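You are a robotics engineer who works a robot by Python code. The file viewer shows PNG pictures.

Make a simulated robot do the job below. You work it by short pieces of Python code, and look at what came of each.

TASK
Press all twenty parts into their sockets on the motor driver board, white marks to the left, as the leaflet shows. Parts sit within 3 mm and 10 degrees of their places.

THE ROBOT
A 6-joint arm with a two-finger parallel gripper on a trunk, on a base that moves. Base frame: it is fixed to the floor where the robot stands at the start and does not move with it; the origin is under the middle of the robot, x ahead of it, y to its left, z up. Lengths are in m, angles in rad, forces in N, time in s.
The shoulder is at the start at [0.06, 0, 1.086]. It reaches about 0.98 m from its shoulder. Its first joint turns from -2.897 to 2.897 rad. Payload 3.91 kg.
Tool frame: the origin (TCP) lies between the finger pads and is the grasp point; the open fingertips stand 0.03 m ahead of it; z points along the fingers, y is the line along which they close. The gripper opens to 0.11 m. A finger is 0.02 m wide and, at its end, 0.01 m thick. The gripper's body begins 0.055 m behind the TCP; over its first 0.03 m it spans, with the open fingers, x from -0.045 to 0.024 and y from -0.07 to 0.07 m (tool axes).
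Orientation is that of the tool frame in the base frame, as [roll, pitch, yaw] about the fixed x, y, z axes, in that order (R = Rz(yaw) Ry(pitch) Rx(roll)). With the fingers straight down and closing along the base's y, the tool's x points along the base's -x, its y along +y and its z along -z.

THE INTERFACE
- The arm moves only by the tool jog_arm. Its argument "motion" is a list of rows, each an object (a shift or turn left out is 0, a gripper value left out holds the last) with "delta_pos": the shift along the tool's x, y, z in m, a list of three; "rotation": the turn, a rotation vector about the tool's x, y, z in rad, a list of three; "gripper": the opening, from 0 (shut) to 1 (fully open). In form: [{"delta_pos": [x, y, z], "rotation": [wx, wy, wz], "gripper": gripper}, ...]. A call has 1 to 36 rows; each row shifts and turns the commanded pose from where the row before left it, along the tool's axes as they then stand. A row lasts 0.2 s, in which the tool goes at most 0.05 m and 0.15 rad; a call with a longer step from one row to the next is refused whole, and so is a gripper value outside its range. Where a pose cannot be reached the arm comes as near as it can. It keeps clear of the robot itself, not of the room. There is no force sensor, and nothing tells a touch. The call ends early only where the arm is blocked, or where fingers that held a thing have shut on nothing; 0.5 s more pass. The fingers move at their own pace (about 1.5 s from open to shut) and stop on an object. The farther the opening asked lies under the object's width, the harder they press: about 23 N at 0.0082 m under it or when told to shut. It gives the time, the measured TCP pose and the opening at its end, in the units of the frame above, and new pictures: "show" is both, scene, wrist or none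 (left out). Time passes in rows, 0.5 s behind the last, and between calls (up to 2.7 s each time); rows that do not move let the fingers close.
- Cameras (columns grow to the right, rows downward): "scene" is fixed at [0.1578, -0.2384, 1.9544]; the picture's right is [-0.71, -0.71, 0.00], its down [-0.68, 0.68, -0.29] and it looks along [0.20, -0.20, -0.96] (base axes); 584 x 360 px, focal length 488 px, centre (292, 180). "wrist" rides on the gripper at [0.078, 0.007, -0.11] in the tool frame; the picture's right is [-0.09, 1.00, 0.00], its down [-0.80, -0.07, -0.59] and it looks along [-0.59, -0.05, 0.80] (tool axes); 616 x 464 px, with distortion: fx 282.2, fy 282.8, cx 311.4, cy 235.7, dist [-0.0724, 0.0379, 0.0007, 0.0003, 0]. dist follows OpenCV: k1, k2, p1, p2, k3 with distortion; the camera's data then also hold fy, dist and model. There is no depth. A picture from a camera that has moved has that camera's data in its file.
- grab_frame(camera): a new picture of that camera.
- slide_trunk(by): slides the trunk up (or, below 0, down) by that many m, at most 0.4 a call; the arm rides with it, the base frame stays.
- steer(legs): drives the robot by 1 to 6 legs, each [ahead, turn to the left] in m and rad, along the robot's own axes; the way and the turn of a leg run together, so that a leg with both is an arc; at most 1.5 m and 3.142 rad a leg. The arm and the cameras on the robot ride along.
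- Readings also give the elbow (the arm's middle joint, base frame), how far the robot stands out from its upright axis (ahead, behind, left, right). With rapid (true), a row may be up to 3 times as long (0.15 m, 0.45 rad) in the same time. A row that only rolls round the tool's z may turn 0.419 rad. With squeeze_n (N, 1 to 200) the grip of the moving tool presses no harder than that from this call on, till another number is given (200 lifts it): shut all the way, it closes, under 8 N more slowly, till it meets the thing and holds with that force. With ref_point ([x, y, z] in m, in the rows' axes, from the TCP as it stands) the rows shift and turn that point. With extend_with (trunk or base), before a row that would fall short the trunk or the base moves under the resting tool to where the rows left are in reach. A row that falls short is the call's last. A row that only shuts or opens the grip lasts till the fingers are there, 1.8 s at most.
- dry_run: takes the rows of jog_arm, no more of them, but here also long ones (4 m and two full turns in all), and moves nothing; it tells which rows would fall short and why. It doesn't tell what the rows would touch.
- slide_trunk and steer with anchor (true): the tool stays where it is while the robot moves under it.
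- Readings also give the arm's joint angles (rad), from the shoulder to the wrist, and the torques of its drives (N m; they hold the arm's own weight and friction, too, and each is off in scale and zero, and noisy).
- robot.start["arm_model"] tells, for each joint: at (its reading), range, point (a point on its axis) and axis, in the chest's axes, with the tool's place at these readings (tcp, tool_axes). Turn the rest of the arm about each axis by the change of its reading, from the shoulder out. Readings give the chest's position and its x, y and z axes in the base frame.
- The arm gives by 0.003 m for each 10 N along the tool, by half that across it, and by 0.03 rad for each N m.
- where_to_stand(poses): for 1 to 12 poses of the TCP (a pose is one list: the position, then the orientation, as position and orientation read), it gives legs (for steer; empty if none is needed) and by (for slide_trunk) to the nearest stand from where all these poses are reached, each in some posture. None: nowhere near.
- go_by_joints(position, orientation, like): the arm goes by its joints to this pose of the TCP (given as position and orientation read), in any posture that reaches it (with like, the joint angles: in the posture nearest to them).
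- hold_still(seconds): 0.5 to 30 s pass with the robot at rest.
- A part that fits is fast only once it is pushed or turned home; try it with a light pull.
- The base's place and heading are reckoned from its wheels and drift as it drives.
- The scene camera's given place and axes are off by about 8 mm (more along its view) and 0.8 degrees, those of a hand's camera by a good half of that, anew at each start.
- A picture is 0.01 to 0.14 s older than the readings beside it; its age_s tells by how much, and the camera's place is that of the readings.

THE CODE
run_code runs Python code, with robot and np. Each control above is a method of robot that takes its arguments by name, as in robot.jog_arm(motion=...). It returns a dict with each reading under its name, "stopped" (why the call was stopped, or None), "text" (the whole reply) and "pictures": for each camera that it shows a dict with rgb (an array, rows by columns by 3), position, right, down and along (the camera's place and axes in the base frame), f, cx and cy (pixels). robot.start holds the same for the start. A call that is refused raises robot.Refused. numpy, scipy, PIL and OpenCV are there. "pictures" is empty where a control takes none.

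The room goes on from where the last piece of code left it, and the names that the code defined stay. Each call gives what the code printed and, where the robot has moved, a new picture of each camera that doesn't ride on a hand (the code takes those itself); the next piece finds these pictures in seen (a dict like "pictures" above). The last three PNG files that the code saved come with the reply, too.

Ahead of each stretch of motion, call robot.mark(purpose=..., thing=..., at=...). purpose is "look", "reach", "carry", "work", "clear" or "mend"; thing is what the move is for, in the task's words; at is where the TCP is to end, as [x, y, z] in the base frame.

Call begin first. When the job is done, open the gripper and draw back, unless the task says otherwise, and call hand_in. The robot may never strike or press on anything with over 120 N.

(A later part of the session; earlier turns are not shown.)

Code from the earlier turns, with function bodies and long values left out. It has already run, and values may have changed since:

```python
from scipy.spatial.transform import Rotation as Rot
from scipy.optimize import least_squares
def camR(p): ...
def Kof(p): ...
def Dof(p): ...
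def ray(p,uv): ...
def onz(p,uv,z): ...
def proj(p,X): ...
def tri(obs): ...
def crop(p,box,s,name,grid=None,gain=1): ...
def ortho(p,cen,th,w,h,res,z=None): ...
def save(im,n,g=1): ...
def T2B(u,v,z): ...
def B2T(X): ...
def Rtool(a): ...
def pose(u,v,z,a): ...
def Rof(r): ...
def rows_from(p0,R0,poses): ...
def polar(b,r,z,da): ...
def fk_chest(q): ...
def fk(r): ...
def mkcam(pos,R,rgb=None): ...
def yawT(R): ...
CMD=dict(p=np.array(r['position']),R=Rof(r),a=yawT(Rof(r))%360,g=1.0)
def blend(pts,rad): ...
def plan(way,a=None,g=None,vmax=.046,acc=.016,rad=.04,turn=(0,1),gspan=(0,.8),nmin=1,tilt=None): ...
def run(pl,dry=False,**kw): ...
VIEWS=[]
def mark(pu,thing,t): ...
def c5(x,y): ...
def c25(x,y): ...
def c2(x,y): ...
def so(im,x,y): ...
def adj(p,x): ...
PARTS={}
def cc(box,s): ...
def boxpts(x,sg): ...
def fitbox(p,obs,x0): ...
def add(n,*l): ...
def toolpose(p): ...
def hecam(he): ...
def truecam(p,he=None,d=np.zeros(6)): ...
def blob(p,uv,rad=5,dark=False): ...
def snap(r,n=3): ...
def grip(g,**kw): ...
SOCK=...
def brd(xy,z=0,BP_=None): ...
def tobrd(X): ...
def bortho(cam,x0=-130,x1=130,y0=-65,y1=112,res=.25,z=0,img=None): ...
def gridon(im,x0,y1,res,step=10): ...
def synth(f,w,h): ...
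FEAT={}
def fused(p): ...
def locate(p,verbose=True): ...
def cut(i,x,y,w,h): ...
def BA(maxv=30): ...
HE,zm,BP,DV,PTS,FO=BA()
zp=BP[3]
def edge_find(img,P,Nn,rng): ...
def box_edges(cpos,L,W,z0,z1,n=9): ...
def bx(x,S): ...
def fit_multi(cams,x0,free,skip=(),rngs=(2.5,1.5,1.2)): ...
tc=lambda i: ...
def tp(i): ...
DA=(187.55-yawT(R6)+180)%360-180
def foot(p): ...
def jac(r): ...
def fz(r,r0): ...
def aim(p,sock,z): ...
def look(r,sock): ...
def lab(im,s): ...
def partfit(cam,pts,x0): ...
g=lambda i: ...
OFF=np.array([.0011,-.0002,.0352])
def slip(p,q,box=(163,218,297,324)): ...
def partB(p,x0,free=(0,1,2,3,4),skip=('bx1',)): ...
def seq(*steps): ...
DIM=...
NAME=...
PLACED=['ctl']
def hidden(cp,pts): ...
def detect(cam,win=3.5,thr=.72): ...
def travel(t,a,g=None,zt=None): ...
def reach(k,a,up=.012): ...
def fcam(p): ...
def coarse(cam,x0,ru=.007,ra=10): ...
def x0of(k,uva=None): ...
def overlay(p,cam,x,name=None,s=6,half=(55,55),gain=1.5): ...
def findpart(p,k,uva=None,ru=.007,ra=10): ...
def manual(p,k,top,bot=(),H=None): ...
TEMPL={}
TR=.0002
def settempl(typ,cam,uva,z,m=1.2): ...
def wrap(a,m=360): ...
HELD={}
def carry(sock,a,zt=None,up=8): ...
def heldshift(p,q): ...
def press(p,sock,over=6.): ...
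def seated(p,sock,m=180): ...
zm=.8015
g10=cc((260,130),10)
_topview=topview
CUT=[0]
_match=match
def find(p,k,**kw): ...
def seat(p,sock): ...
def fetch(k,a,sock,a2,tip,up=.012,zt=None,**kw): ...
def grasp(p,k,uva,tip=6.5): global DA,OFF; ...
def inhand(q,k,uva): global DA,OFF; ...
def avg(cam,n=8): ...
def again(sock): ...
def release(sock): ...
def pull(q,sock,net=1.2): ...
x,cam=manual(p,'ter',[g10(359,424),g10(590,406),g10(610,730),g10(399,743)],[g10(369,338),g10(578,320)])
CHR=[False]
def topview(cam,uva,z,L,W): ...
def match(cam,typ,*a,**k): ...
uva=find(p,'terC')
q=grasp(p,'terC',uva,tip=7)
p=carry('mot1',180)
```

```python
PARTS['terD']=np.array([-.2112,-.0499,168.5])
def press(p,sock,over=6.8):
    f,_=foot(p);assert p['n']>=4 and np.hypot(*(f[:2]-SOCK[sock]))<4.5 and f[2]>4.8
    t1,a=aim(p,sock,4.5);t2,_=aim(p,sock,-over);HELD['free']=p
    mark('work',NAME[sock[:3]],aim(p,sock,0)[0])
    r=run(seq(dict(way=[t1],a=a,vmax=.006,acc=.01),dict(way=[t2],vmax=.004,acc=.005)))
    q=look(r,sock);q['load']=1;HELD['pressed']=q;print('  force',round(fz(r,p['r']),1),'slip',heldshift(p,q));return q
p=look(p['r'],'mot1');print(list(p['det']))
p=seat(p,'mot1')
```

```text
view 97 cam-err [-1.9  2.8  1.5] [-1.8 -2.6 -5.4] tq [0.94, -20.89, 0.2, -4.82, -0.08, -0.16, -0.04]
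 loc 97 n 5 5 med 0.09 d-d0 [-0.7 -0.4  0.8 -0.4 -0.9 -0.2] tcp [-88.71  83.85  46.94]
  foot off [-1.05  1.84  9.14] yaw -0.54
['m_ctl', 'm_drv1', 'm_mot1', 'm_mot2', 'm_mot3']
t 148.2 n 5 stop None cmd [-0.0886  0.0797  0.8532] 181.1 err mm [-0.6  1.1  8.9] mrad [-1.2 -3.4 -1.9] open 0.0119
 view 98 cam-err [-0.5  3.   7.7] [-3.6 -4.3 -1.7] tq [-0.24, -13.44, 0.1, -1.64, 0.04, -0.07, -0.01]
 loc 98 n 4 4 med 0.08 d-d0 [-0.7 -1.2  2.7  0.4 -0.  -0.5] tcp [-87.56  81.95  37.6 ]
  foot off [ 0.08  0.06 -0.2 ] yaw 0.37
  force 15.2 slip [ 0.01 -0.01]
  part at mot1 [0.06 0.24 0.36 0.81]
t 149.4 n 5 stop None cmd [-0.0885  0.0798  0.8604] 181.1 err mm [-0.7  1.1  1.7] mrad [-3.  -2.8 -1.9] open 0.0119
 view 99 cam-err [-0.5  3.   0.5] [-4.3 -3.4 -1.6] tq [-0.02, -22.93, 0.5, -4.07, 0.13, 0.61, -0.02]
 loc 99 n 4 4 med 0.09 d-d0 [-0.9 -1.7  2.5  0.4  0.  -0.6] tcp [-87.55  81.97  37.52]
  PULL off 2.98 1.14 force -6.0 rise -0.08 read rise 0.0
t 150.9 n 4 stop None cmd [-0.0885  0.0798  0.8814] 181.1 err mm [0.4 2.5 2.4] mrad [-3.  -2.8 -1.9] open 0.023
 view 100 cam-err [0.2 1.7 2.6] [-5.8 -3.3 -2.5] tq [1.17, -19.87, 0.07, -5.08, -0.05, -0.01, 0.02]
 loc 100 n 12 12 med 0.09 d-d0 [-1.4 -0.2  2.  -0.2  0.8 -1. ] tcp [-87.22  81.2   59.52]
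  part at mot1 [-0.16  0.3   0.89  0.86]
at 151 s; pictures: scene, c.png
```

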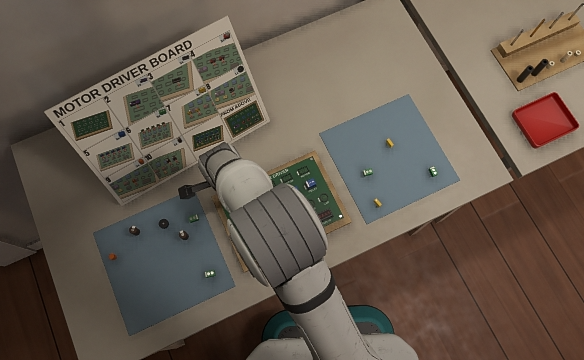

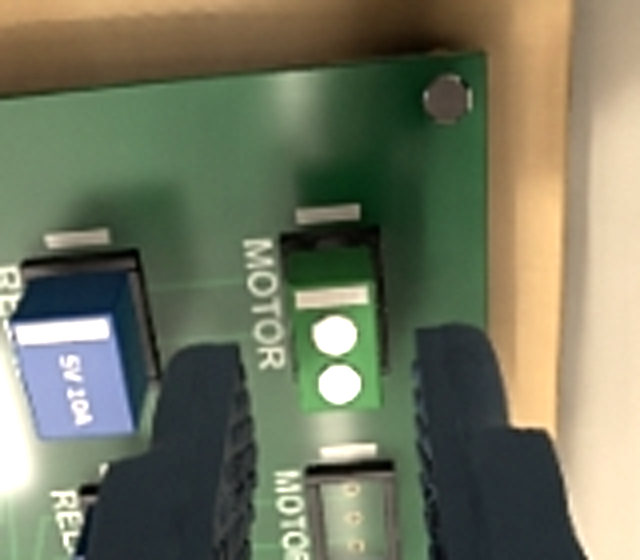

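```python
def extra(cam):
    X=[];uv=[]
    for k in PLACED:
        if k[:3] not in('rel','mot'): continue
        typ=k[:3].replace('mot','ter');H=DIM[typ][2];P=brd(SOCK[k],H)[0];q=proj(cam,P)[0]
        if not(60<q[0]<560 and 20<q[1]<260): continue
        t=B2T(P);w,sc=match(cam,typ,[t[0],t[1],180+BP[2]],P[2],.002,0)
        if sc>.75: X.append(P);uv.append(proj(cam,T2B(w[0],w[1],P[2]))[0])
    return np.array(X).reshape(-1,3),np.array(uv).reshape(-1,2)
_locate=locate
def locate(p,verbose=True):
    _locate(p,verbose)
    if p['n']>=14: return p
    d0=fused(p);X2,uv2=extra(truecam(p,d=p['d']));det=p['det']
    X=np.r_[brd([FEAT[k][0] for k in det]),X2];uv=np.r_[np.array([v[0] for v in det.values()]),uv2];sg=np.r_[np.full(len(det),.15),np.full(len(X2),.3)]
    def res(d):
        e=((proj(truecam(p,d=d),X)-uv)/sg[:,None]).ravel()
        return np.r_[np.sign(e)*np.sqrt(4*np.log1p(e*e/4)),(d-d0)/[.002,.002,.002,.001,.001,.001]]
    d=least_squares(res,p['d'],x_scale=.001).x
    t,R=toolpose(p);p['d']=d;p['t']=t+d[3:];p['R']=Rot.from_rotvec(d[:3])*R;p['n']+=len(X2)
    if verbose: print('   +',len(X2),'parts: tcp',np.round(tobrd(p['t']),2))
    return p
def pull(q,sock,F0=2.5):
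    p=HELD['free'];f,_=foot(q);assert f[2]<2 and np.hypot(*(f[:2]-SOCK[sock]))<2.2,'not home'
    t=B2T(CMD['p']+brd(f[:2])[0]-brd(SOCK[sock])[0]);t[2]=min(t[2]+(fz(q['r'],p['r'])+F0)/3050,q['t'][2]+.001)
    mark('work',NAME[sock[:3]],t)
    for it in range(3):
        r=run(plan([tuple(t)],vmax=.003,acc=.0015));w=locate(snap(r,1));w['load']=1
        dz=(w['t'][2]-q['t'][2])*1e3;F=fz(r,p['r']);print('  PULL force',round(F,1),'rise',round(dz,2),'read rise',round((r['position'][2]-q['r']['position'][2])*1e3,2));w['rise']=dz
        if dz>.2 or F<-1.5: break
        t[2]+=.0004
    return w
PLACED.remove('mot1');p=locate(p);PLACED.append('mot1');seated(p,'mot1')
t=B2T(brd(SOCK['mot1'])[0]);CHR[0]=True;settempl('ter',fcam(p),[t[0],t[1],180+BP[2]],zp+.017,m=0);CHR[0]=False
print(match(fcam(VIEWS[94]),'ter',PARTS['terC'],zm+.017))
p=fetch('terD',168.5,'mot2',180,7)
p=seat(p,'mot2')
p=fetch('terA',168,'mot4',180,7)
```

```text
loc 100 n 12 12 med 0.09 d-d0 [-1.4 -0.2  2.  -0.2  0.8 -1. ] tcp [-87.22  81.2   59.52]
   + 0 parts: tcp [-87.19  81.23  59.54]
  part at mot1 [-0.15  0.32  0.96  0.86]
(array([ -0.3278,   0.0126, 221.1929]), np.float64(0.9110769033432007))
t 152.9 n 8 stop None cmd [-0.2112 -0.0499  0.8605] 168.5 err mm [-0.3 -0.4  1.8] mrad [-2.9  1.1 -2.4] open 0.0268
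 view 101 cam-err [-2.4  0.8  0.5] [-5.8 -2.8 -2.6] tq [1.53, -17.6, 0.19, -3.68, 0.01, 0.01, -0.05]
 view 102 cam-err [-2.4  0.8  0.5] [-5.8 -2.8 -2.6] tq [1.53, -17.6, 0.19, -3.68, 0.01, 0.01, -0.05]
  found terD [ -0.2121  -0.0503 168.1546] 0.95
t 154.1 n 4 stop None cmd [-0.2123 -0.0513  0.8368] 168.2 err mm [-0.3  1.3  1.6] mrad [-3.9 -0.6 -3.4] open 0.0268
t 154.8 n 1 stop None cmd [-0.2123 -0.0513  0.8368] 168.2 err mm [-0.3  1.3  1.3] mrad [-3.9 -0.6 -3.4] open 0.0118
 view 103 cam-err [-1.5  2.9  1.1] [-3.7 -1.8 -5. ] tq [0.62, -17.81, 0.07, -2.94, -0.07, -0.07, 0.11]
  in hand [-1.87 -0.18 36.53] turn 0.27 score 0.79
t 157.2 n 10 stop None cmd [-0.0479  0.0821  0.8677] 180.5 err mm [-0.7  1.4  0.2] mrad [-1.7  1.2 -1.5] open 0.0118
 view 104 cam-err [-1.2  1.9  0.5] [-0.8 -3.2 -3.8] tq [1.27, -21.17, 0.17, -5.12, -0.03, -0.04, -0.05]
 loc 104 n 9 9 med 0.13 d-d0 [-1.   0.1  0.1 -0.2  0.4  0.1] tcp [-47.5   82.67  44.79]
   + 2 parts: tcp [-47.44  82.7   44.78]
  foot off [-1.55  0.63  8.26] yaw -0.38
  slip [0.06 0.02]
t 158.3 n 5 stop None cmd [-0.0464  0.0815  0.8526] 180.9 err mm [-1.   0.5  7.8] mrad [-2.1  0.1 -1. ] open 0.0118
 view 105 cam-err [-0.6  0.8  7.3] [-3.2 -0.4 -1.9] tq [1.99, -13.96, -0.03, -3.71, -0.15, -0.94, 0.02]
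 loc 105 n 9 9 med 0.13 d-d0 [ 0.2 -1.6  1.3  0.8  0.1 -0.1] tcp [-45.86  82.07  36.71]
   + 2 parts: tcp [-45.81  82.09  36.68]
  foot off [0.1  0.07 0.15] yaw 0.13
  force 16.7 slip [-0.01 -0.01]
  part at mot2 [ 0.21 -0.04 -0.21  0.88]
t 159.2 n 4 stop None cmd [-0.0463  0.0816  0.8589] 180.9 err mm [-1.1  0.4  1.5] mrad [-2.1  0.1 -1. ] open 0.0118
 view 106 cam-err [-0.7  0.8  1. ] [-3.2 -0.6 -2. ] tq [1.11, -19.38, 0.23, -5.44, -0.1, -0.17, 0.03]
 loc 106 n 9 8 med 0.16 d-d0 [ 1.   0.2  1.5  0.8  0.  -0.1] tcp [-45.85  82.13  36.72]
   + 2 parts: tcp [-45.81  82.14  36.7 ]
  PULL force 4.9 rise 0.02 read rise 0.0
t 159.5 n 1 stop None cmd [-0.0463  0.0816  0.8593] 180.9 err mm [-1.1  0.4  1.1] mrad [-2.1  0.1 -1. ] open 0.0118
 view 107 cam-err [-0.7  0.7  0.6] [-3.  -0.2 -1.9] tq [0.76, -22.31, -0.15, -5.41, -0.06, 0.0, 0.04]
 loc 107 n 9 8 med 0.14 d-d0 [ 0.5 -0.9  1.5  0.8  0.  -0.1] tcp [-45.85  82.1   36.72]
   + 2 parts: tcp [-45.81  82.12  36.69]
  PULL force -2.6 rise 0.01 read rise 0.0
t 160.9 n 4 stop None cmd [-0.0463  0.0816  0.8814] 180.9 err mm [-0.9  1.7  0. ] mrad [-2.1  0.1 -1. ] open 0.023
 view 108 cam-err [-0.8  1.1  0.3] [-1.9 -3.2 -1.4] tq [0.98, -19.78, 0.21, -5.16, -0.04, 0.08, 0.03]
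 loc 108 n 15 15 med 0.06 d-d0 [-0.8 -0.1  1.   0.7  0.2 -0.3] tcp [-45.85  82.78  57.9 ]
  part at mot2 [-0.06 -0.08  0.25  0.97]
t 163.3 n 10 stop None cmd [0.2299 0.0181 0.8605] 168 err mm [-0.7  1.2  3.3] mrad [-2.9  1.1 -5.7] open 0.0271
 view 109 cam-err [-1.1  0.7  2.9] [-4.6 -0.5 -3.7] tq [1.26, -20.1, -0.32, -4.81, -0.05, 0.04, -0.01]
 view 110 cam-err [-1.1  0.7  2.9] [-4.6 -0.5 -3.7] tq [1.26, -20.1, -0.32, -4.81, -0.05, 0.04, -0.01]
  found terA [  0.2309   0.0195 170.2223] 0.96
t 164.5 n 4 stop None cmd [0.2307 0.0185 0.8349] 170.2 err mm [-0.4 -0.7  1.7] mrad [-1.4  1.5 -3.5] open 0.0271
t 165.2 n 1 stop None cmd [0.2307 0.0185 0.8349] 170.2 err mm [-0.4 -0.5  1.5] mrad [-1.4  1.5 -3.5] open 0.0117
 view 111 cam-err [-1.2  1.3  3.1] [-2.  -1.1 -5.9] tq [1.3, -21.46, 0.4, -4.22, -0.04, -0.04, 0.02]
  in hand [ 0.21 -0.05 35.69] turn -0.33 score 0.85
t 167.6 n 10 stop None cmd [0.0421 0.0833 0.8664] 180.5 err mm [1.  1.  1.7] mrad [-0.7  0.9 -5.5] open 0.0117
 view 112 cam-err [-0.5  2.   1.6] [-0.6 -1.1 -4.5] tq [1.32, -21.3, 0.08, -4.23, -0.08, -0.07, 0.05]
 loc 112 n 29 29 med 0.1 d-d0 [0.4 0.4 1.3 0.6 0.9 0.1] tcp [43.05 83.01 44.83]
  foot off [-1.14  0.91  9.14] yaw -0.43
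  slip [-0.31 -0.04]
at 168 s; pictures: scene, c.png, a.png, b.png
```

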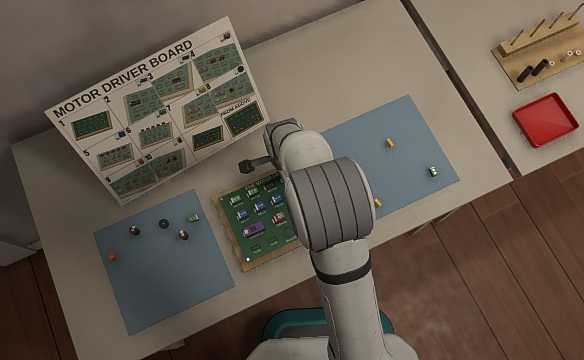

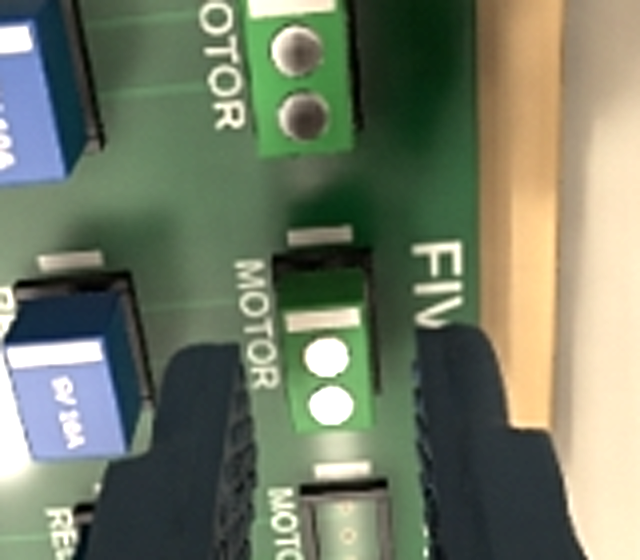

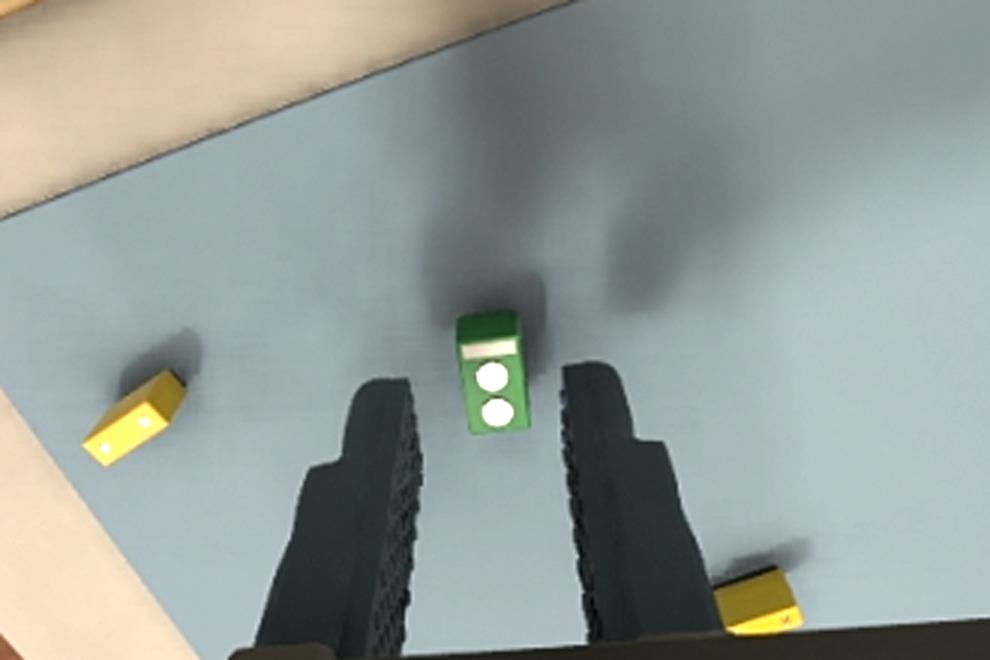

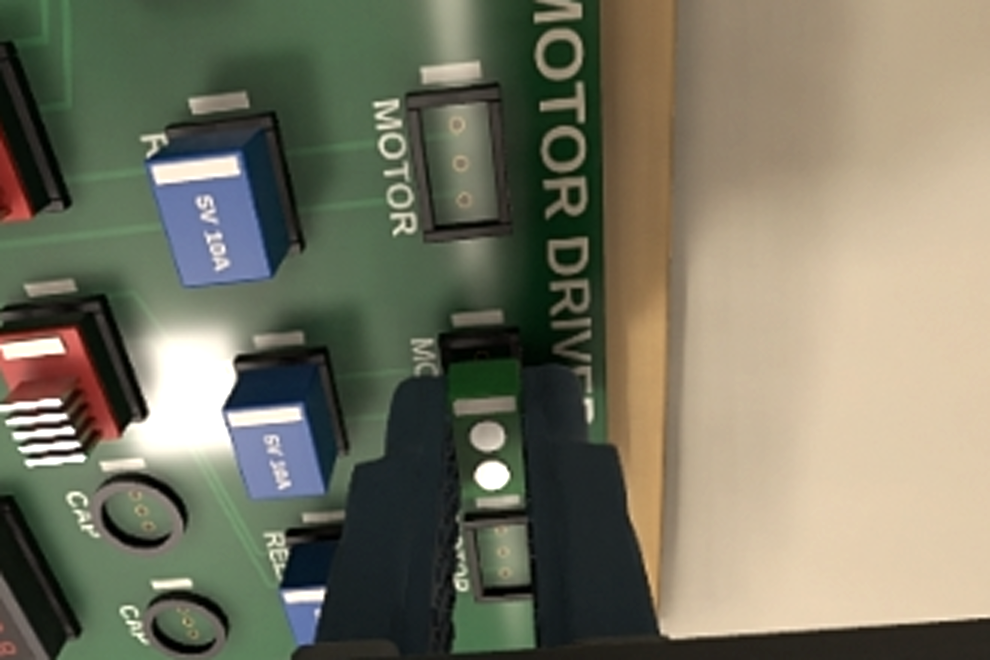

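```python
def carry(sock,a,zt=None,up=8):
    if sock[:3] not in('fus','buz','knb'): assert abs(wrap(a+HELD['m']-180))<10,'mark'
    a=a+BP[2]+.1-DA;X=brd(SOCK[sock],up)[0]-Rtool(a).apply(OFF);t=B2T(X);t=tuple(t-[-.0005,.001,.0005])
    c=B2T(CMD['p']);zt=zt or zp+OFF[2]+.05
    pl=plan([(c[0],c[1],zt),(t[0],t[1],zt),t],a=a,rad=.04,turn=(.1,.92),acc=.014);s=run(pl,dry=True);assert 'every row' in s,s
    mark('carry',NAME[sock[:3]],t);r=run(pl);p=look(r,sock)
    assert abs(r['opening']*1e3+.6-DIM[sock[:3]][1])<1.5,'lost'
    print('  slip',heldshift(HELD['view'],p));return p
p=seat(p,'mot4')
p=fetch('terB',87,'mot5',180,7.5)
```

```text
t 168.8 n 5 stop None cmd [0.0433 0.0824 0.8505] 181.0 err mm [-0.8  1.7  9.2] mrad [-1.8 -2.1 -4. ] open 0.0117
 view 113 cam-err [-0.5  1.9  9.5] [ 0.4 -5.5 -5. ] tq [2.48, -11.26, 0.38, -1.43, -0.22, -0.39, -0.05]
 loc 113 n 29 28 med 0.13 d-d0 [ 0.1 -0.1  1.5 -0.   0.4 -0.3] tcp [43.93 82.04 36.21]
  foot off [-0.3   0.08  0.52] yaw 0.04
  force 22.1 slip [ 0.02 -0.02]
  part at mot4 [ 0.17 -0.06 -0.61  0.85]
t 169.9 n 5 stop None cmd [0.043  0.0825 0.8585] 181.0 err mm [-0.6  1.7  1.2] mrad [-2.4 -0.9 -2. ] open 0.0117
 view 114 cam-err [-1.   1.1  1.1] [-2.4 -1.2 -4.5] tq [0.87, -21.8, 0.17, -5.28, -0.16, 0.02, 0.05]
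 loc 114 n 30 28 med 0.11 d-d0 [ 0.7 -0.   0.7  0.2 -0.1 -0.1] tcp [43.85 82.11 36.19]
  PULL force -0.1 rise -0.01 read rise 0.0
t 170.3 n 1 stop None cmd [0.043  0.0825 0.8589] 181.0 err mm [-0.6  1.7  0.8] mrad [-2.4 -0.9 -2. ] open 0.0117
 view 115 cam-err [-1.   1.   0.7] [-3.  -1.9 -4.6] tq [0.13, -22.88, -0.07, -4.78, -0.07, 0.48, 0.08]
 loc 115 n 30 28 med 0.11 d-d0 [ 1.1  0.7  0.8  0.2 -0.1 -0.1] tcp [43.85 82.12 36.2 ]
  PULL force -3.4 rise -0.0 read rise 0.0
t 171.7 n 4 stop None cmd [0.043  0.0825 0.8814] 181.0 err mm [-0.5  1.3  2.6] mrad [-2.7 -1.8 -2. ] open 0.0231
 view 116 cam-err [-1.6  0.7  0.5] [-3.  -1.5 -5. ] tq [0.89, -20.09, 0.24, -5.24, -0.02, 0.1, 0.06]
 loc 116 n 28 26 med 0.12 d-d0 [-0.7 -0.7  1.1  0.2  0.1 -0.5] tcp [43.41 81.59 59.06]
  part at mot4 [ 0.01 -0.05  0.04  0.98]
t 174.8 n 14 stop None cmd [ 0.377  -0.0466  0.8605] 87 err mm [-0.4  0.7  3.3] mrad [ 4.9  2.3 -2. ] open 0.027
 view 117 cam-err [-1.3  1.5  3.7] [ 2.3  0.6 -1.2] tq [0.68, -23.41, -0.12, -5.08, -0.14, -0.2, -0.06]
 view 118 cam-err [-1.3  1.5  3.7] [ 2.3  0.6 -1.2] tq [0.68, -23.41, -0.12, -5.08, -0.14, -0.2, -0.06]
  found terB [ 0.3755 -0.0459 86.2177] 0.94
t 176.0 n 4 stop None cmd [ 0.3753 -0.0469  0.835 ] 86.2 err mm [-0.6  1.4  3.5] mrad [4.1 0.4 0.7] open 0.027
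t 176.8 n 1 stop None cmd [ 0.3753 -0.0469  0.835 ] 86.2 err mm [-0.5  1.4  3.3] mrad [4.1 0.4 0.7] open 0.0117
 view 119 cam-err [-0.6  1.6  2.5] [2.2 0.5 0.7] tq [1.12, -22.48, 0.33, -4.96, -0.02, -0.08, -0.02]
  in hand [-0.13 -0.16 36.41] turn -0.15 score 0.82
t 180.7 n 17 stop None cmd [0.0867 0.0837 0.8673] 180.9 err mm [-0.9  1.4  3. ] mrad [ 0.2  0.6 -4.1] open 0.0117
 view 120 cam-err [-0.6  2.7  1.2] [ 3.4 -1.  -8.3] tq [0.34, -20.21, 0.25, -5.05, -0.07, -0.08, 0.01]
 loc 120 n 23 22 med 0.12 d-d0 [ 0.7 -0.1  0.4 -0.1  0.   0. ] tcp [87.6  83.05 46.05]
  foot off [-0.36  0.94  9.63] yaw -0.23
  slip [0.33 0.04]
at 181 s; pictures: scene, c.png, a.png, b.png
```

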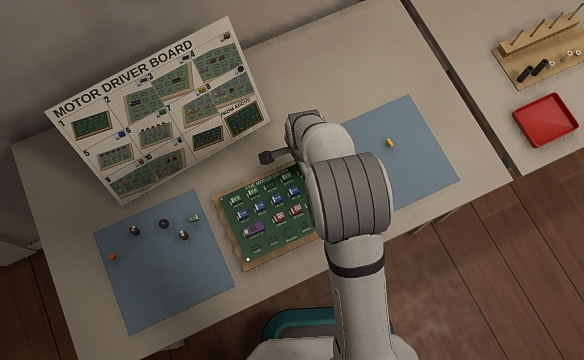

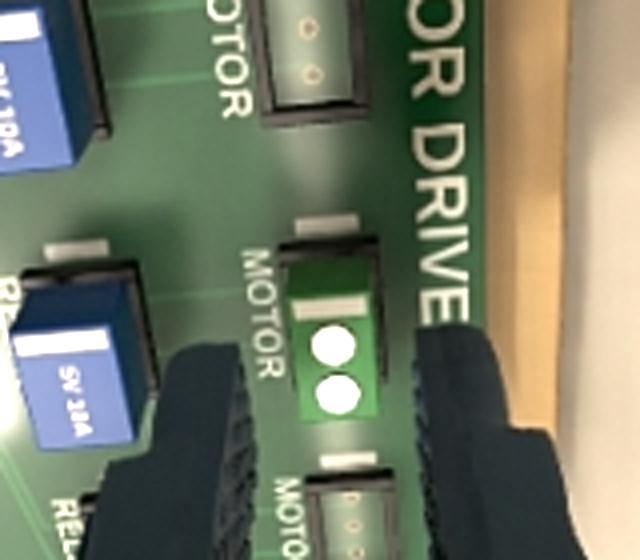

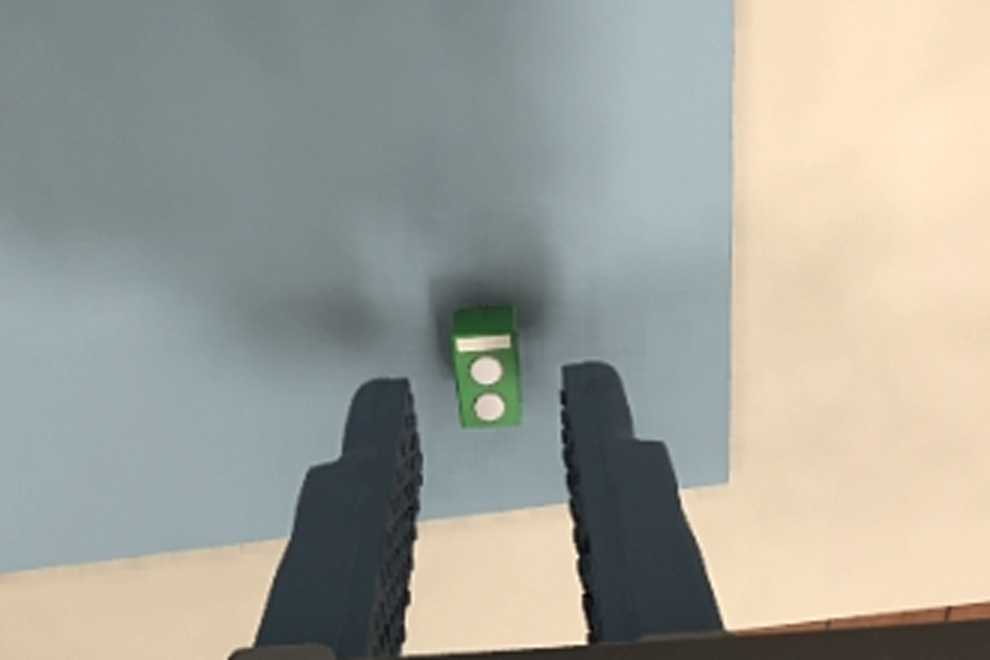

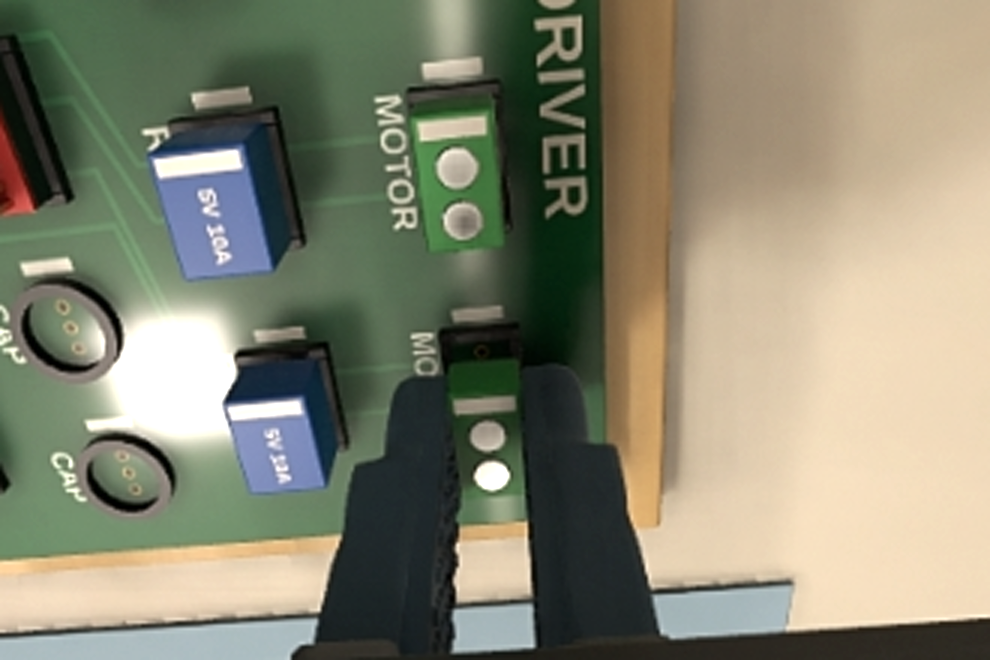

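```python
pull.__defaults__=(3.2,)
p=seat(p,'mot5')
p=fetch('terE',178,'mot3',360,7.5)
crop(HELD['hover'],(0,0,616,300),2.5,'a.png',grid=50)
```

```text
t 182.1 n 5 stop None cmd [0.087  0.0827 0.8508] 181.1 err mm [0.4 1.8 8. ] mrad [ 2.  -3.4 -2.1] open 0.0117
 view 121 cam-err [-0.9  2.4  8.7] [ 2.4 -6.7 -2.4] tq [-0.04, -12.66, 0.18, -1.66, -0.1, 0.04, 0.14]
 loc 121 n 21 21 med 0.11 d-d0 [-0.1  1.2  0.9 -0.1  0.5  0.1] tcp [88.   82.02 35.91]
  foot off [ 0.02  0.03 -0.5 ] yaw 0.26
  force 14.9 slip [ 0.02 -0.02]
  part at mot5 [-0.04 -0.09 -0.37  0.87]
t 183.0 n 4 stop None cmd [0.0871 0.0828 0.8568] 181.1 err mm [0.3 1.9 2. ] mrad [ 0.8 -0.9 -4.1] open 0.0117
 view 122 cam-err [-1.1  2.1  2.8] [ 1.5 -1.9 -3.9] tq [0.27, -20.58, 0.15, -3.29, -0.08, 0.48, -0.01]
 loc 122 n 22 22 med 0.12 d-d0 [ 0.7 -0.3  1.9  0.   0.4  0. ] tcp [87.99 82.09 35.85]
  PULL force -2.9 rise -0.06 read rise 0.0
t 184.5 n 4 stop None cmd [0.0871 0.0828 0.8814] 181.1 err mm [-0.3  1.   2.6] mrad [ 0.8 -0.9 -2.1] open 0.0229
 view 123 cam-err [-1.5  1.   1.4] [ 0.1 -4.  -3.2] tq [0.4, -20.49, 0.18, -4.8, -0.05, -0.03, 0.05]
 loc 123 n 20 19 med 0.15 d-d0 [ 1.2 -1.6  0.6 -0.   0.4 -0.3] tcp [87.43 81.08 59.76]
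  part at mot5 [ 0.02 -0.06  0.    0.97]
t 187.0 n 10 stop None cmd [-0.1994  0.0868  0.8605] 178 err mm [-1.5  2.3  1.7] mrad [-5.   3.7  1.8] open 0.027
 view 124 cam-err [-3.2  3.   0.6] [-3.6  2.2  2.1] tq [1.16, -22.84, 0.15, -5.01, 0.03, -0.1, -0.07]
 view 125 cam-err [-3.2  3.   0.6] [-3.6  2.2  2.1] tq [1.16, -22.84, 0.15, -5.01, 0.03, -0.1, -0.07]
  found terE [-0.1997  0.0874 -5.611 ] 0.85
t 188.1 n 4 stop None cmd [-0.1999  0.0864  0.8373] 174.4 err mm [-2.5  2.5  2.4] mrad [-3.   5.4  1.8] open 0.027
t 188.9 n 1 stop None cmd [-0.1999  0.0864  0.8373] 174.4 err mm [-2.6  2.6  2.2] mrad [-3.   5.4  1.8] open 0.0121
 view 126 cam-err [-2.7  2.2  0.8] [-3.9  2.8  0.5] tq [0.71, -22.35, 0.42, -4.8, -0.04, 0.02, 0.05]
  in hand [-3.   -0.   37.35] turn -0.43 score 0.75
t 195.7 n 32 stop None cmd [0.0018 0.0824 0.8682] 360.9 err mm [-0.7  0.8  2.2] mrad [-4.6 -1.2 -1.5] open 0.012
 view 127 cam-err [-1.8  0.8  2.5] [-2.5 -0.3 -2. ] tq [1.36, -20.28, 0.37, -4.47, 0.02, -0.07, -0.05]
 loc 127 n 21 21 med 0.14 d-d0 [ 1.1 -1.2 -0.2  0.2 -0.9 -0.3] tcp [ 3.04 82.19 46.93]
  foot off [0.11 0.39 9.58] yaw -0.01
  slip [nan nan]
at 196 s; pictures: scene, c.png, b.png, a.png
```

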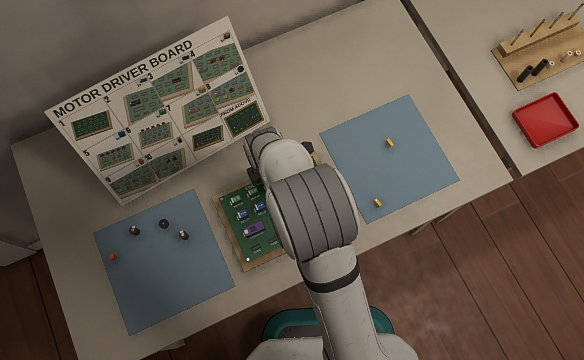

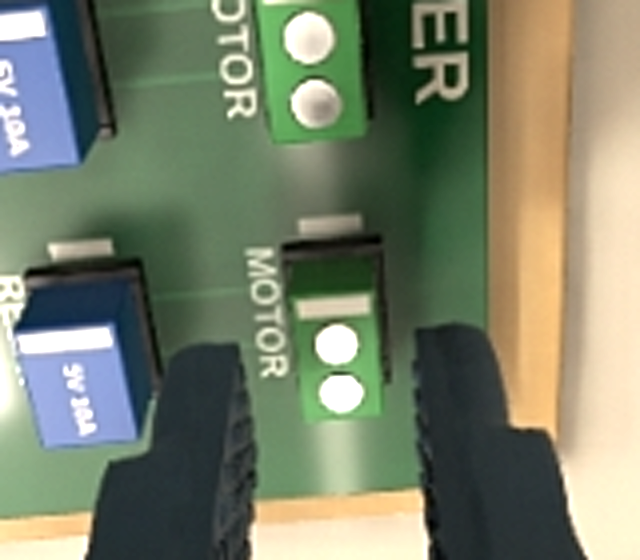

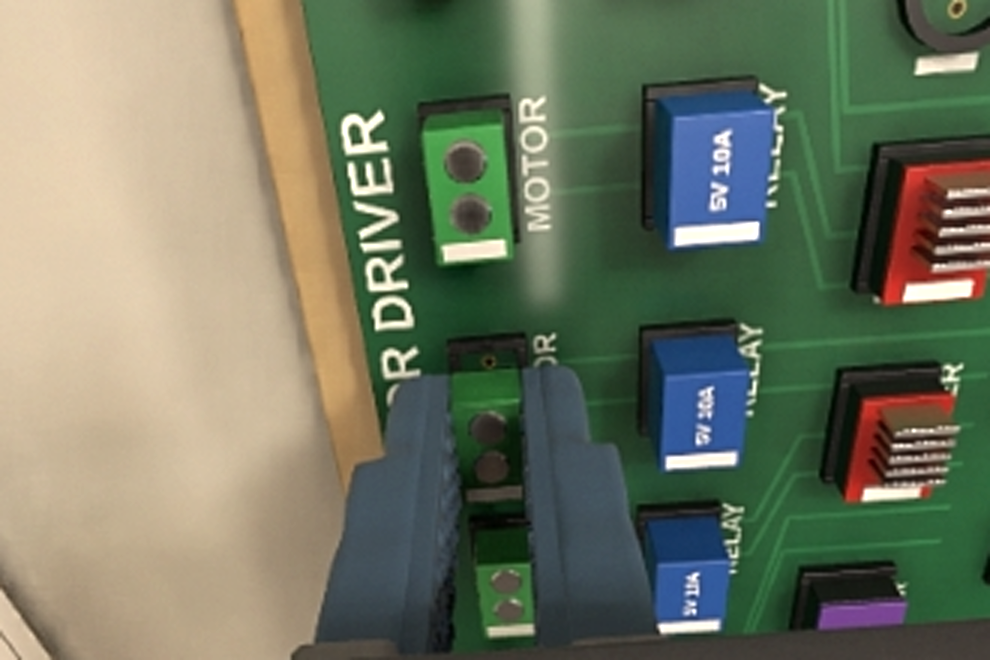

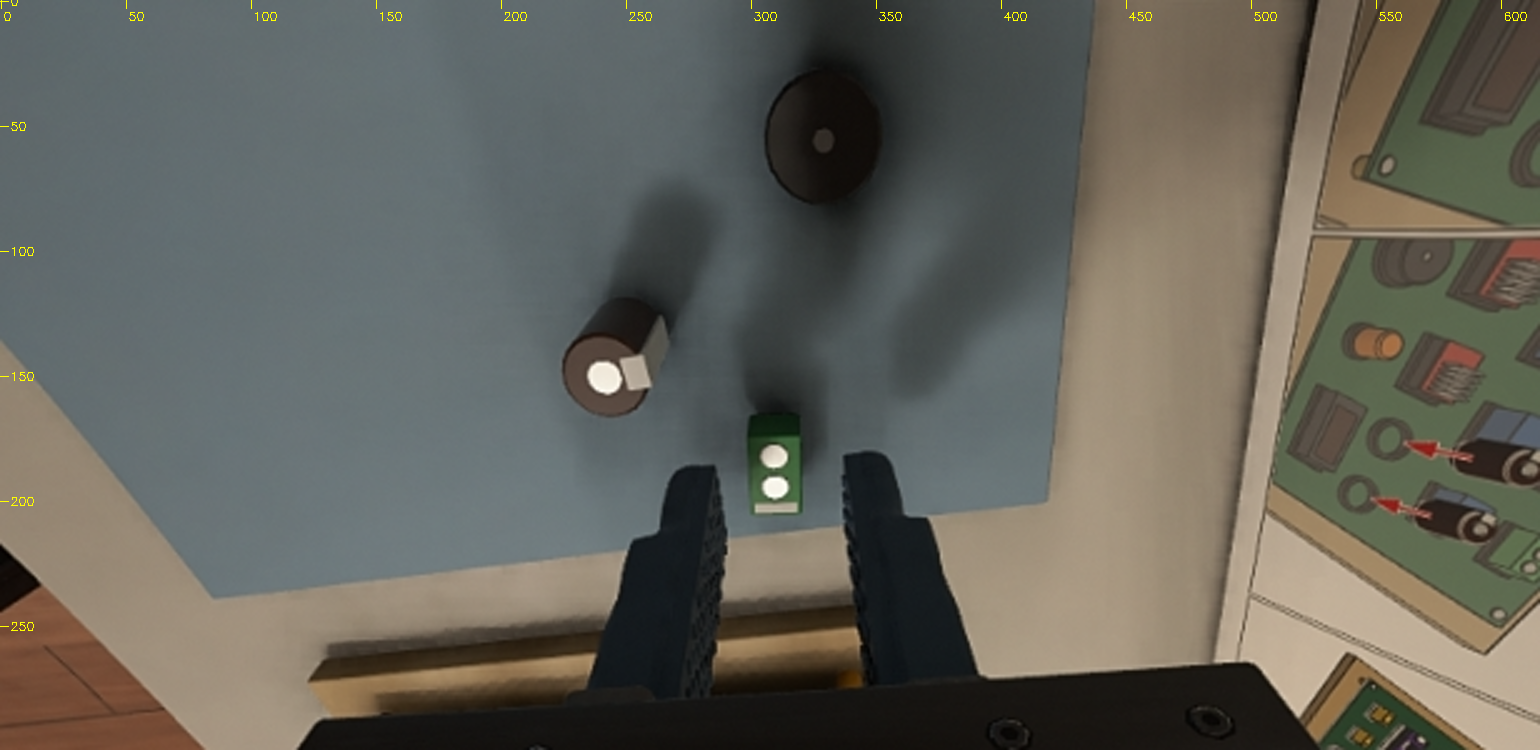

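```python
for k in('mot2','mot4','rel3','rel4'): seated(p,k)
f=p['t']+p['R'].apply(OFF);t=B2T(f);w,sc=match(fcam(p),'ter',[t[0],t[1],180+BP[2]],t[2]+.017,.003,0);print((w[:2]-t[:2])*1e3,sc)
im,_=bortho(fcam(p),-20,20,67,97,.04,z=17+foot(p)[0][2]);save(gridon(np.clip(im*2.,0,255).astype(np.uint8),-20,97,.04,2),'a.png')
```

```text
part at mot2 [-0.48  0.37 -0.06  0.83]
  part at mot4 [-0.21  0.01 -0.16  0.92]
  part at rel3 [-0.44 -0.1   0.21  0.75]
  part at rel4 [-0.31 -0.09  0.41  0.78]
[ 0.1285 -0.1211] 0.8138210773468018
at 196 s; pictures: a.png
```

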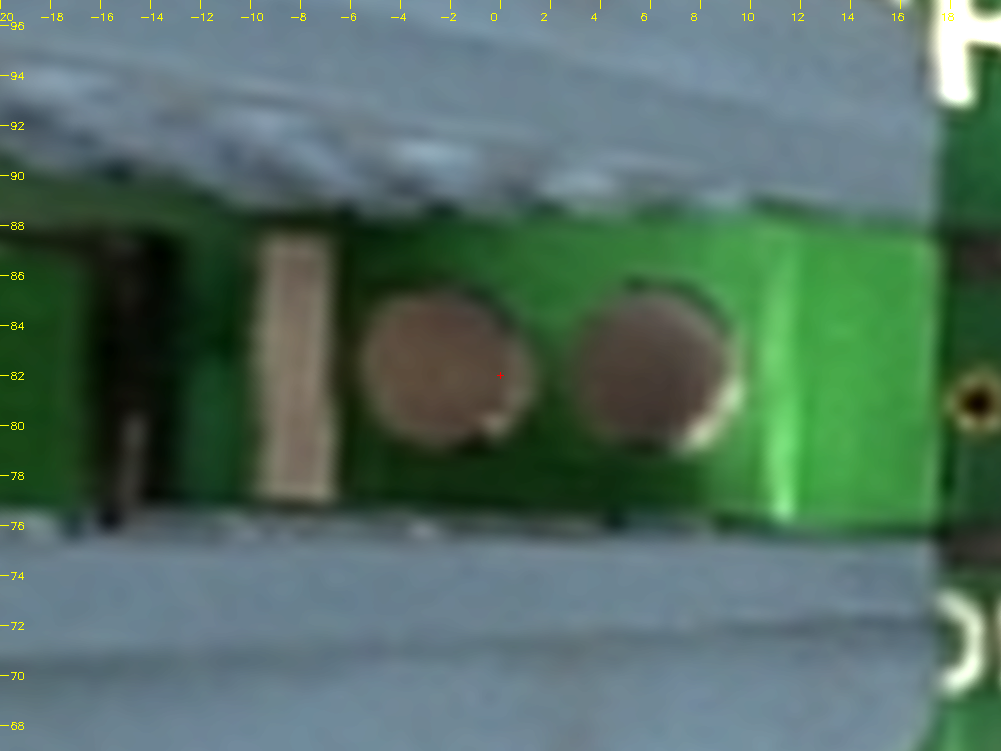

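```python
OFF[0]+=.0005
def grasp(p,k,uva,tip=6.5):
    fcam(p);L,W,H=DIM[k[:3]];e=B2T(p['t'])-B2T(CMD['p']);ez=e[2];exy=.5*e[:2]+.5*np.array([-.001,.0016])
    t=(uva[0]-exy[0],uva[1]-exy[1],zm+.03+tip/1e3-ez-.0002);a=CMD['a']+wrap(uva[2]-CMD['a'],180)
    ztop=t[2]+(H-tip+3)/1e3;mark('reach',NAME[k[:3]],t)
    way=[(t[0],t[1],ztop),t] if CMD['p'][2]>ztop+.003 else [t]
    r=run(plan(way,a=a,rad=.008,vmax=.014,acc=.008,turn=(0,.6)))
    assert (r['position'][2]-CMD['p'][2])-ez<.0035,'finger stands on something'
    r=grip(0);q=snap(r);HELD['view']=q
    assert abs(r['opening']*1e3+.6-W)<1.5,'width'
    return inhand(q,k,uva)
p=seat(p,'mot3')
DIM['fus'][2]=18
p=reach('fusB',284)
crop(p,(260,130,360,230),10,'b.png',grid=10,gain=1.2);crop(p,(0,0,616,300),2,'a.png',grid=50)
```

```text
t 196.9 n 5 stop None cmd [0.0012 0.082  0.8518] 360.9 err mm [-1.4  1.3 11.2] mrad [-5.3 -6.2 -1.6] open 0.012
 view 128 cam-err [-0.8  1.4  9.1] [-5.8 -4.5 -3.8] tq [0.66, -11.93, -0.16, -0.41, 0.04, -0.15, 0.05]
 loc 128 n 19 19 med 0.1 d-d0 [ 1.2  0.7  0.4 -0.4 -0.9 -0.6] tcp [ 2.74 81.76 38.  ]
  foot off [0.34 0.08 0.64] yaw -0.02
  force 16.6 slip [ 0.03 -0.01]
  part at mot3 [-0.42 -0.09 -1.01  0.82]
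t 197.8 n 4 stop None cmd [0.0015 0.082  0.8583] 360.9 err mm [-1.7  1.3  4.7] mrad [-3.7 -4.6 -2.7] open 0.012
 view 129 cam-err [-1.2  1.4  2.6] [-4.  -3.3 -4. ] tq [0.26, -18.25, -0.11, -3.54, 0.17, 0.41, 0.02]
 loc 129 n 19 19 med 0.11 d-d0 [ 1.3 -0.8  1.2 -0.4 -0.9 -0.7] tcp [ 2.81 81.83 37.92]
  PULL force 4.1 rise -0.08 read rise 0.0
t 198.1 n 1 stop None cmd [0.0015 0.082  0.8587] 360.9 err mm [-1.7  1.4  4.3] mrad [-3.1 -2.8 -2.7] open 0.012
 view 130 cam-err [-1.9  2.1  2.5] [-0.4 -0.6 -3.2] tq [1.02, -20.15, 0.0, -4.74, -0.03, -0.03, 0.02]
 loc 130 n 19 19 med 0.1 d-d0 [-0.1 -2.5  0.9 -0.9 -1.1 -0.8] tcp [ 2.82 81.85 37.89]
  PULL force 0.6 rise -0.1 read rise 0.0
t 198.4 n 1 stop None cmd [0.0015 0.082  0.8591] 360.9 err mm [-1.7  1.4  3.9] mrad [-3.1 -2.8 -2.7] open 0.012
 view 131 cam-err [-1.8  2.2  2.1] [ 0.1 -0.6 -3.3] tq [1.09, -20.17, 0.48, -3.93, -0.07, -0.01, 0.0]
 loc 131 n 20 20 med 0.1 d-d0 [ 1.1 -1.1  1.1 -0.9 -1.2 -0.8] tcp [ 2.87 81.93 37.93]
  PULL force -0.3 rise -0.06 read rise 0.0
t 200.0 n 4 stop None cmd [0.0015 0.082  0.8814] 360.9 err mm [-0.   1.8  2.7] mrad [-3.1 -2.8 -2.7] open 0.0228
 view 132 cam-err [-0.4  0.6  2.3] [-2.3 -0.7 -2. ] tq [1.22, -19.81, 0.13, -5.49, -0.01, 0.06, -0.08]
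 loc 132 n 23 23 med 0.09 d-d0 [ 1.4 -1.1  0.6 -0.4 -0.3 -0.6] tcp [ 3.4  81.43 59.94]
  part at mot3 [-0.28 -0.09  0.29  0.9 ]
t 202.9 n 12 stop None cmd [ 0.2168 -0.0602  0.8615] 284 err mm [-1.7  0.2  3.9] mrad [-4.9 -2.5  2.7] open 0.02
 view 133 cam-err [-2.3  0.6  4. ] [-2.3 -3.2  3.4] tq [0.47, -18.01, 0.48, -3.46, -0.22, -0.01, 0.05]
at 203 s; pictures: scene, c.png, b.png, a.png
```

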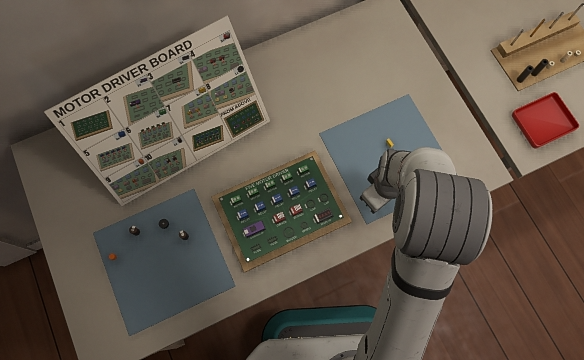

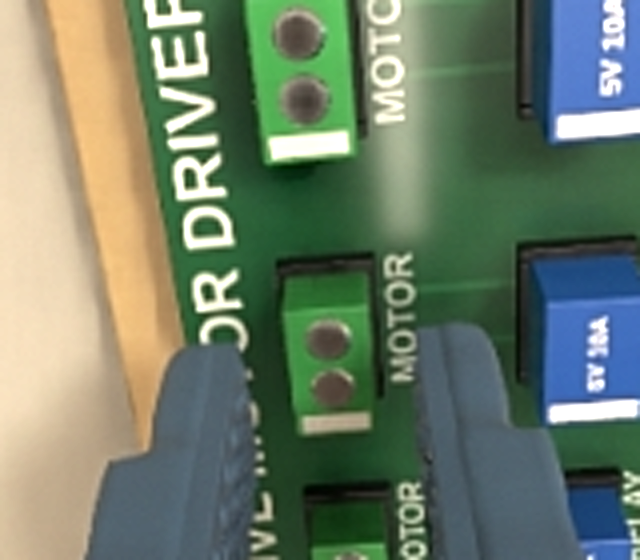

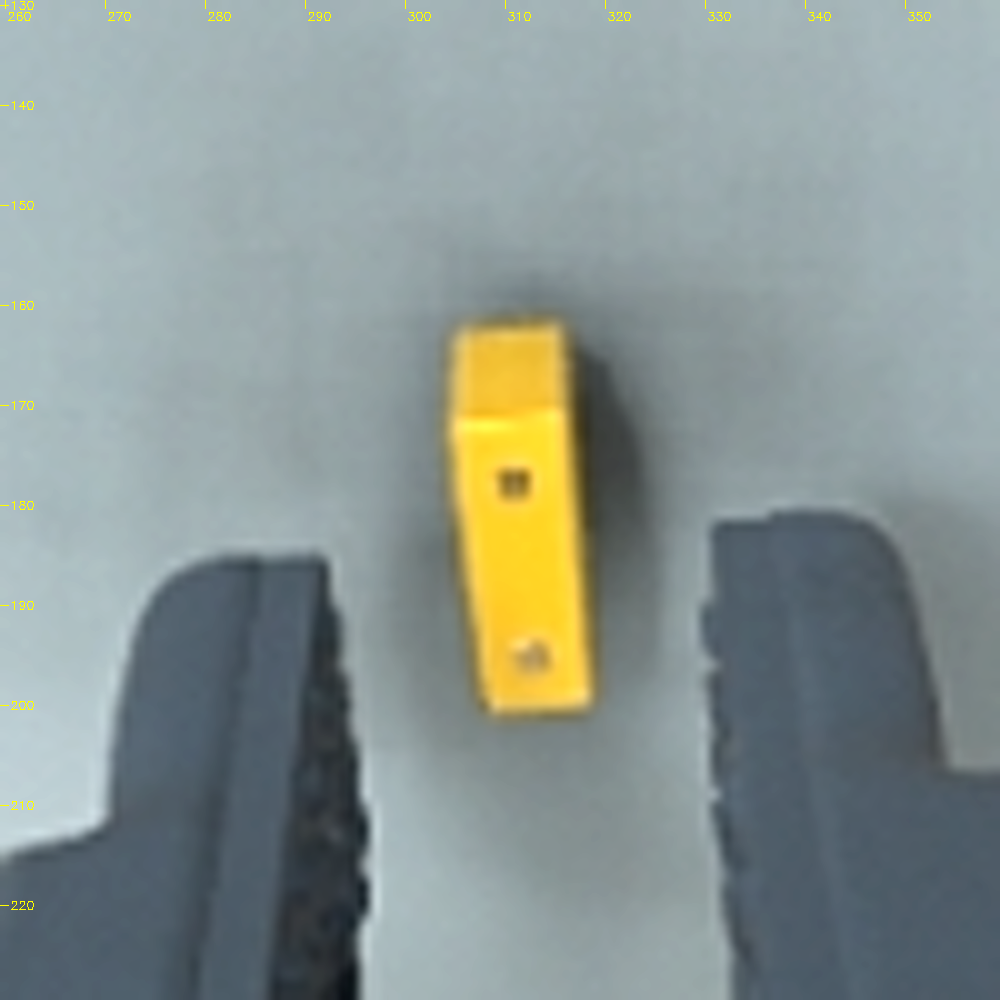

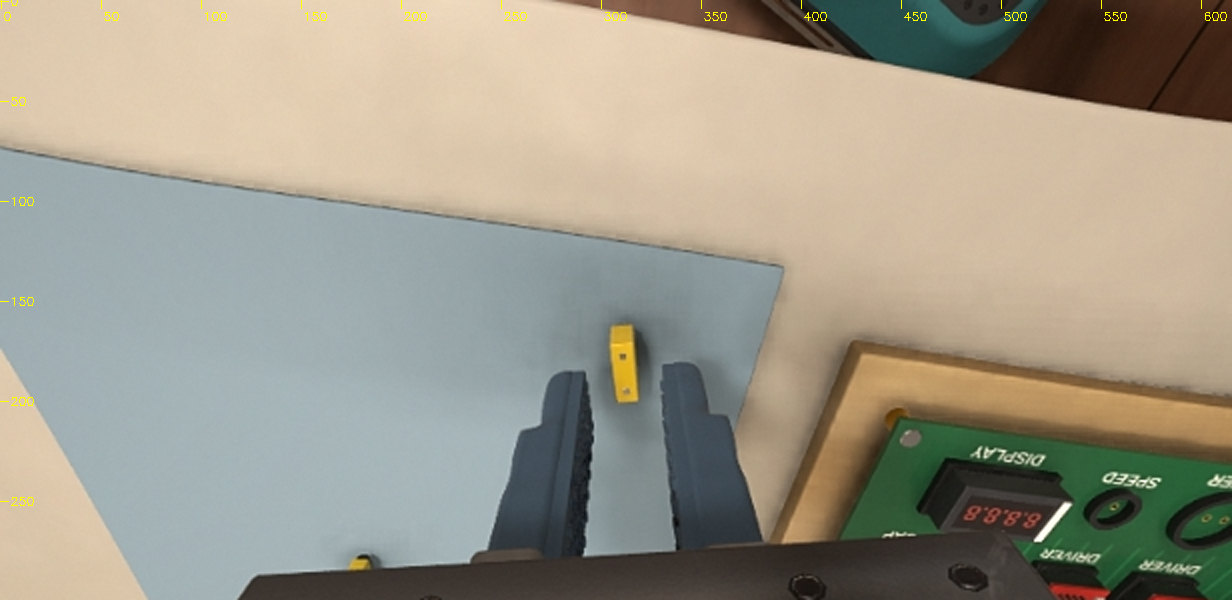

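```python
x,cam=manual(p,'fus',[g10(449,422),g10(571,411),g10(596,710),g10(485,716)],[g10(455,326),g10(565,319)])
def match(cam,typ,*a,**k):
    CUT[0]=78 if typ=='drv' else 0;CHR[0]=typ in('ter','fus')
    try: return _match(cam,typ,*a,**k)
    finally: CUT[0]=0;CHR[0]=False
CHR[0]=True;TEMPL['fus']=topview(cam,x[:3],zm+.018,.0232,.0072);CHR[0]=False
PARTS['fusB']=x[:3];PARTS['fusA'][2]=278
def carry(sock,a,zt=None,up=8):
    if sock[:3] not in('fus','buz','knb'): assert abs(wrap(a+HELD['m']-180))<10,'mark'
    a=a+BP[2]+.1-DA;X=brd(SOCK[sock],up)[0]-Rtool(a).apply(OFF);t=B2T(X);t=tuple(t-[-.0008,.001,.0018])
    c=B2T(CMD['p']);zt=zt or zp+OFF[2]+.05
    pl=plan([(c[0],c[1],zt),(t[0],t[1],zt),t],a=a,rad=.04,turn=(.1,.92),acc=.014);s=run(pl,dry=True);assert 'every row' in s,s
    mark('carry',NAME[sock[:3]],t);r=run(pl);p=look(r,sock)
    assert abs(r['opening']*1e3+.6-DIM[sock[:3]][1])<1.8,'lost'
    print('  slip',heldshift(HELD['view'],p));return p
p=snap(p['r']);uva=find(p,'fusB')
q=grasp(p,'fusB',uva,tip=7.5);crop(q,(270,160,350,240),8,'a.png',gain=1.3)
p=carry('fus1',360);crop(p,(100,40,480,280),3,'b.png',gain=1.2)
```

```text
manual [215.2  -59.07 284.46  20.5    7.19   3.61  18.  ] res 0.21
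 view 134 cam-err [-2.3  0.6  4. ] [-2.3 -3.2  3.4] tq [0.47, -18.01, 0.48, -3.46, -0.22, -0.01, 0.05]
  found fusB [  0.2152  -0.0591 284.4685] 1.0
t 204.0 n 4 stop None cmd [ 0.2167 -0.0601  0.8349] 284.5 err mm [-1.5  1.6  4.7] mrad [-4.9 -2.6 -3.5] open 0.02
t 205.0 n 1 stop None cmd [ 0.2167 -0.0601  0.8349] 284.5 err mm [-1.8  1.4  4.3] mrad [-4.9 -2.6 -3.5] open 0.0061
 view 135 cam-err [-1.8  1.3  2.3] [-1.3 -2.5 -3.4] tq [0.8, -18.86, 0.24, -3.46, -0.03, -0.03, 0.04]
  in hand [-0.32 -0.42 36.66] turn -1.7 score 0.89
t 208.3 n 14 stop None cmd [-0.0909 -0.0409  0.8662] 360.9 err mm [-2.1  1.7  1.7] mrad [-1.4  2.2  2.5] open 0.0061
 view 136 cam-err [-2.2  0.6  2.3] [-1.1  4.1  0.6] tq [1.06, -15.71, 0.48, -2.73, 0.02, -0.15, 0.0]
 loc 136 n 23 23 med 0.06 d-d0 [-0.8  1.2  0.3  0.2 -0.4  1.1] tcp [-92.75 -39.6   45.97]
  foot off [-0.96  0.37  9.31] yaw 0.2
  slip [-0.4  -0.02]
at 208 s; pictures: scene, a.png, b.png
```

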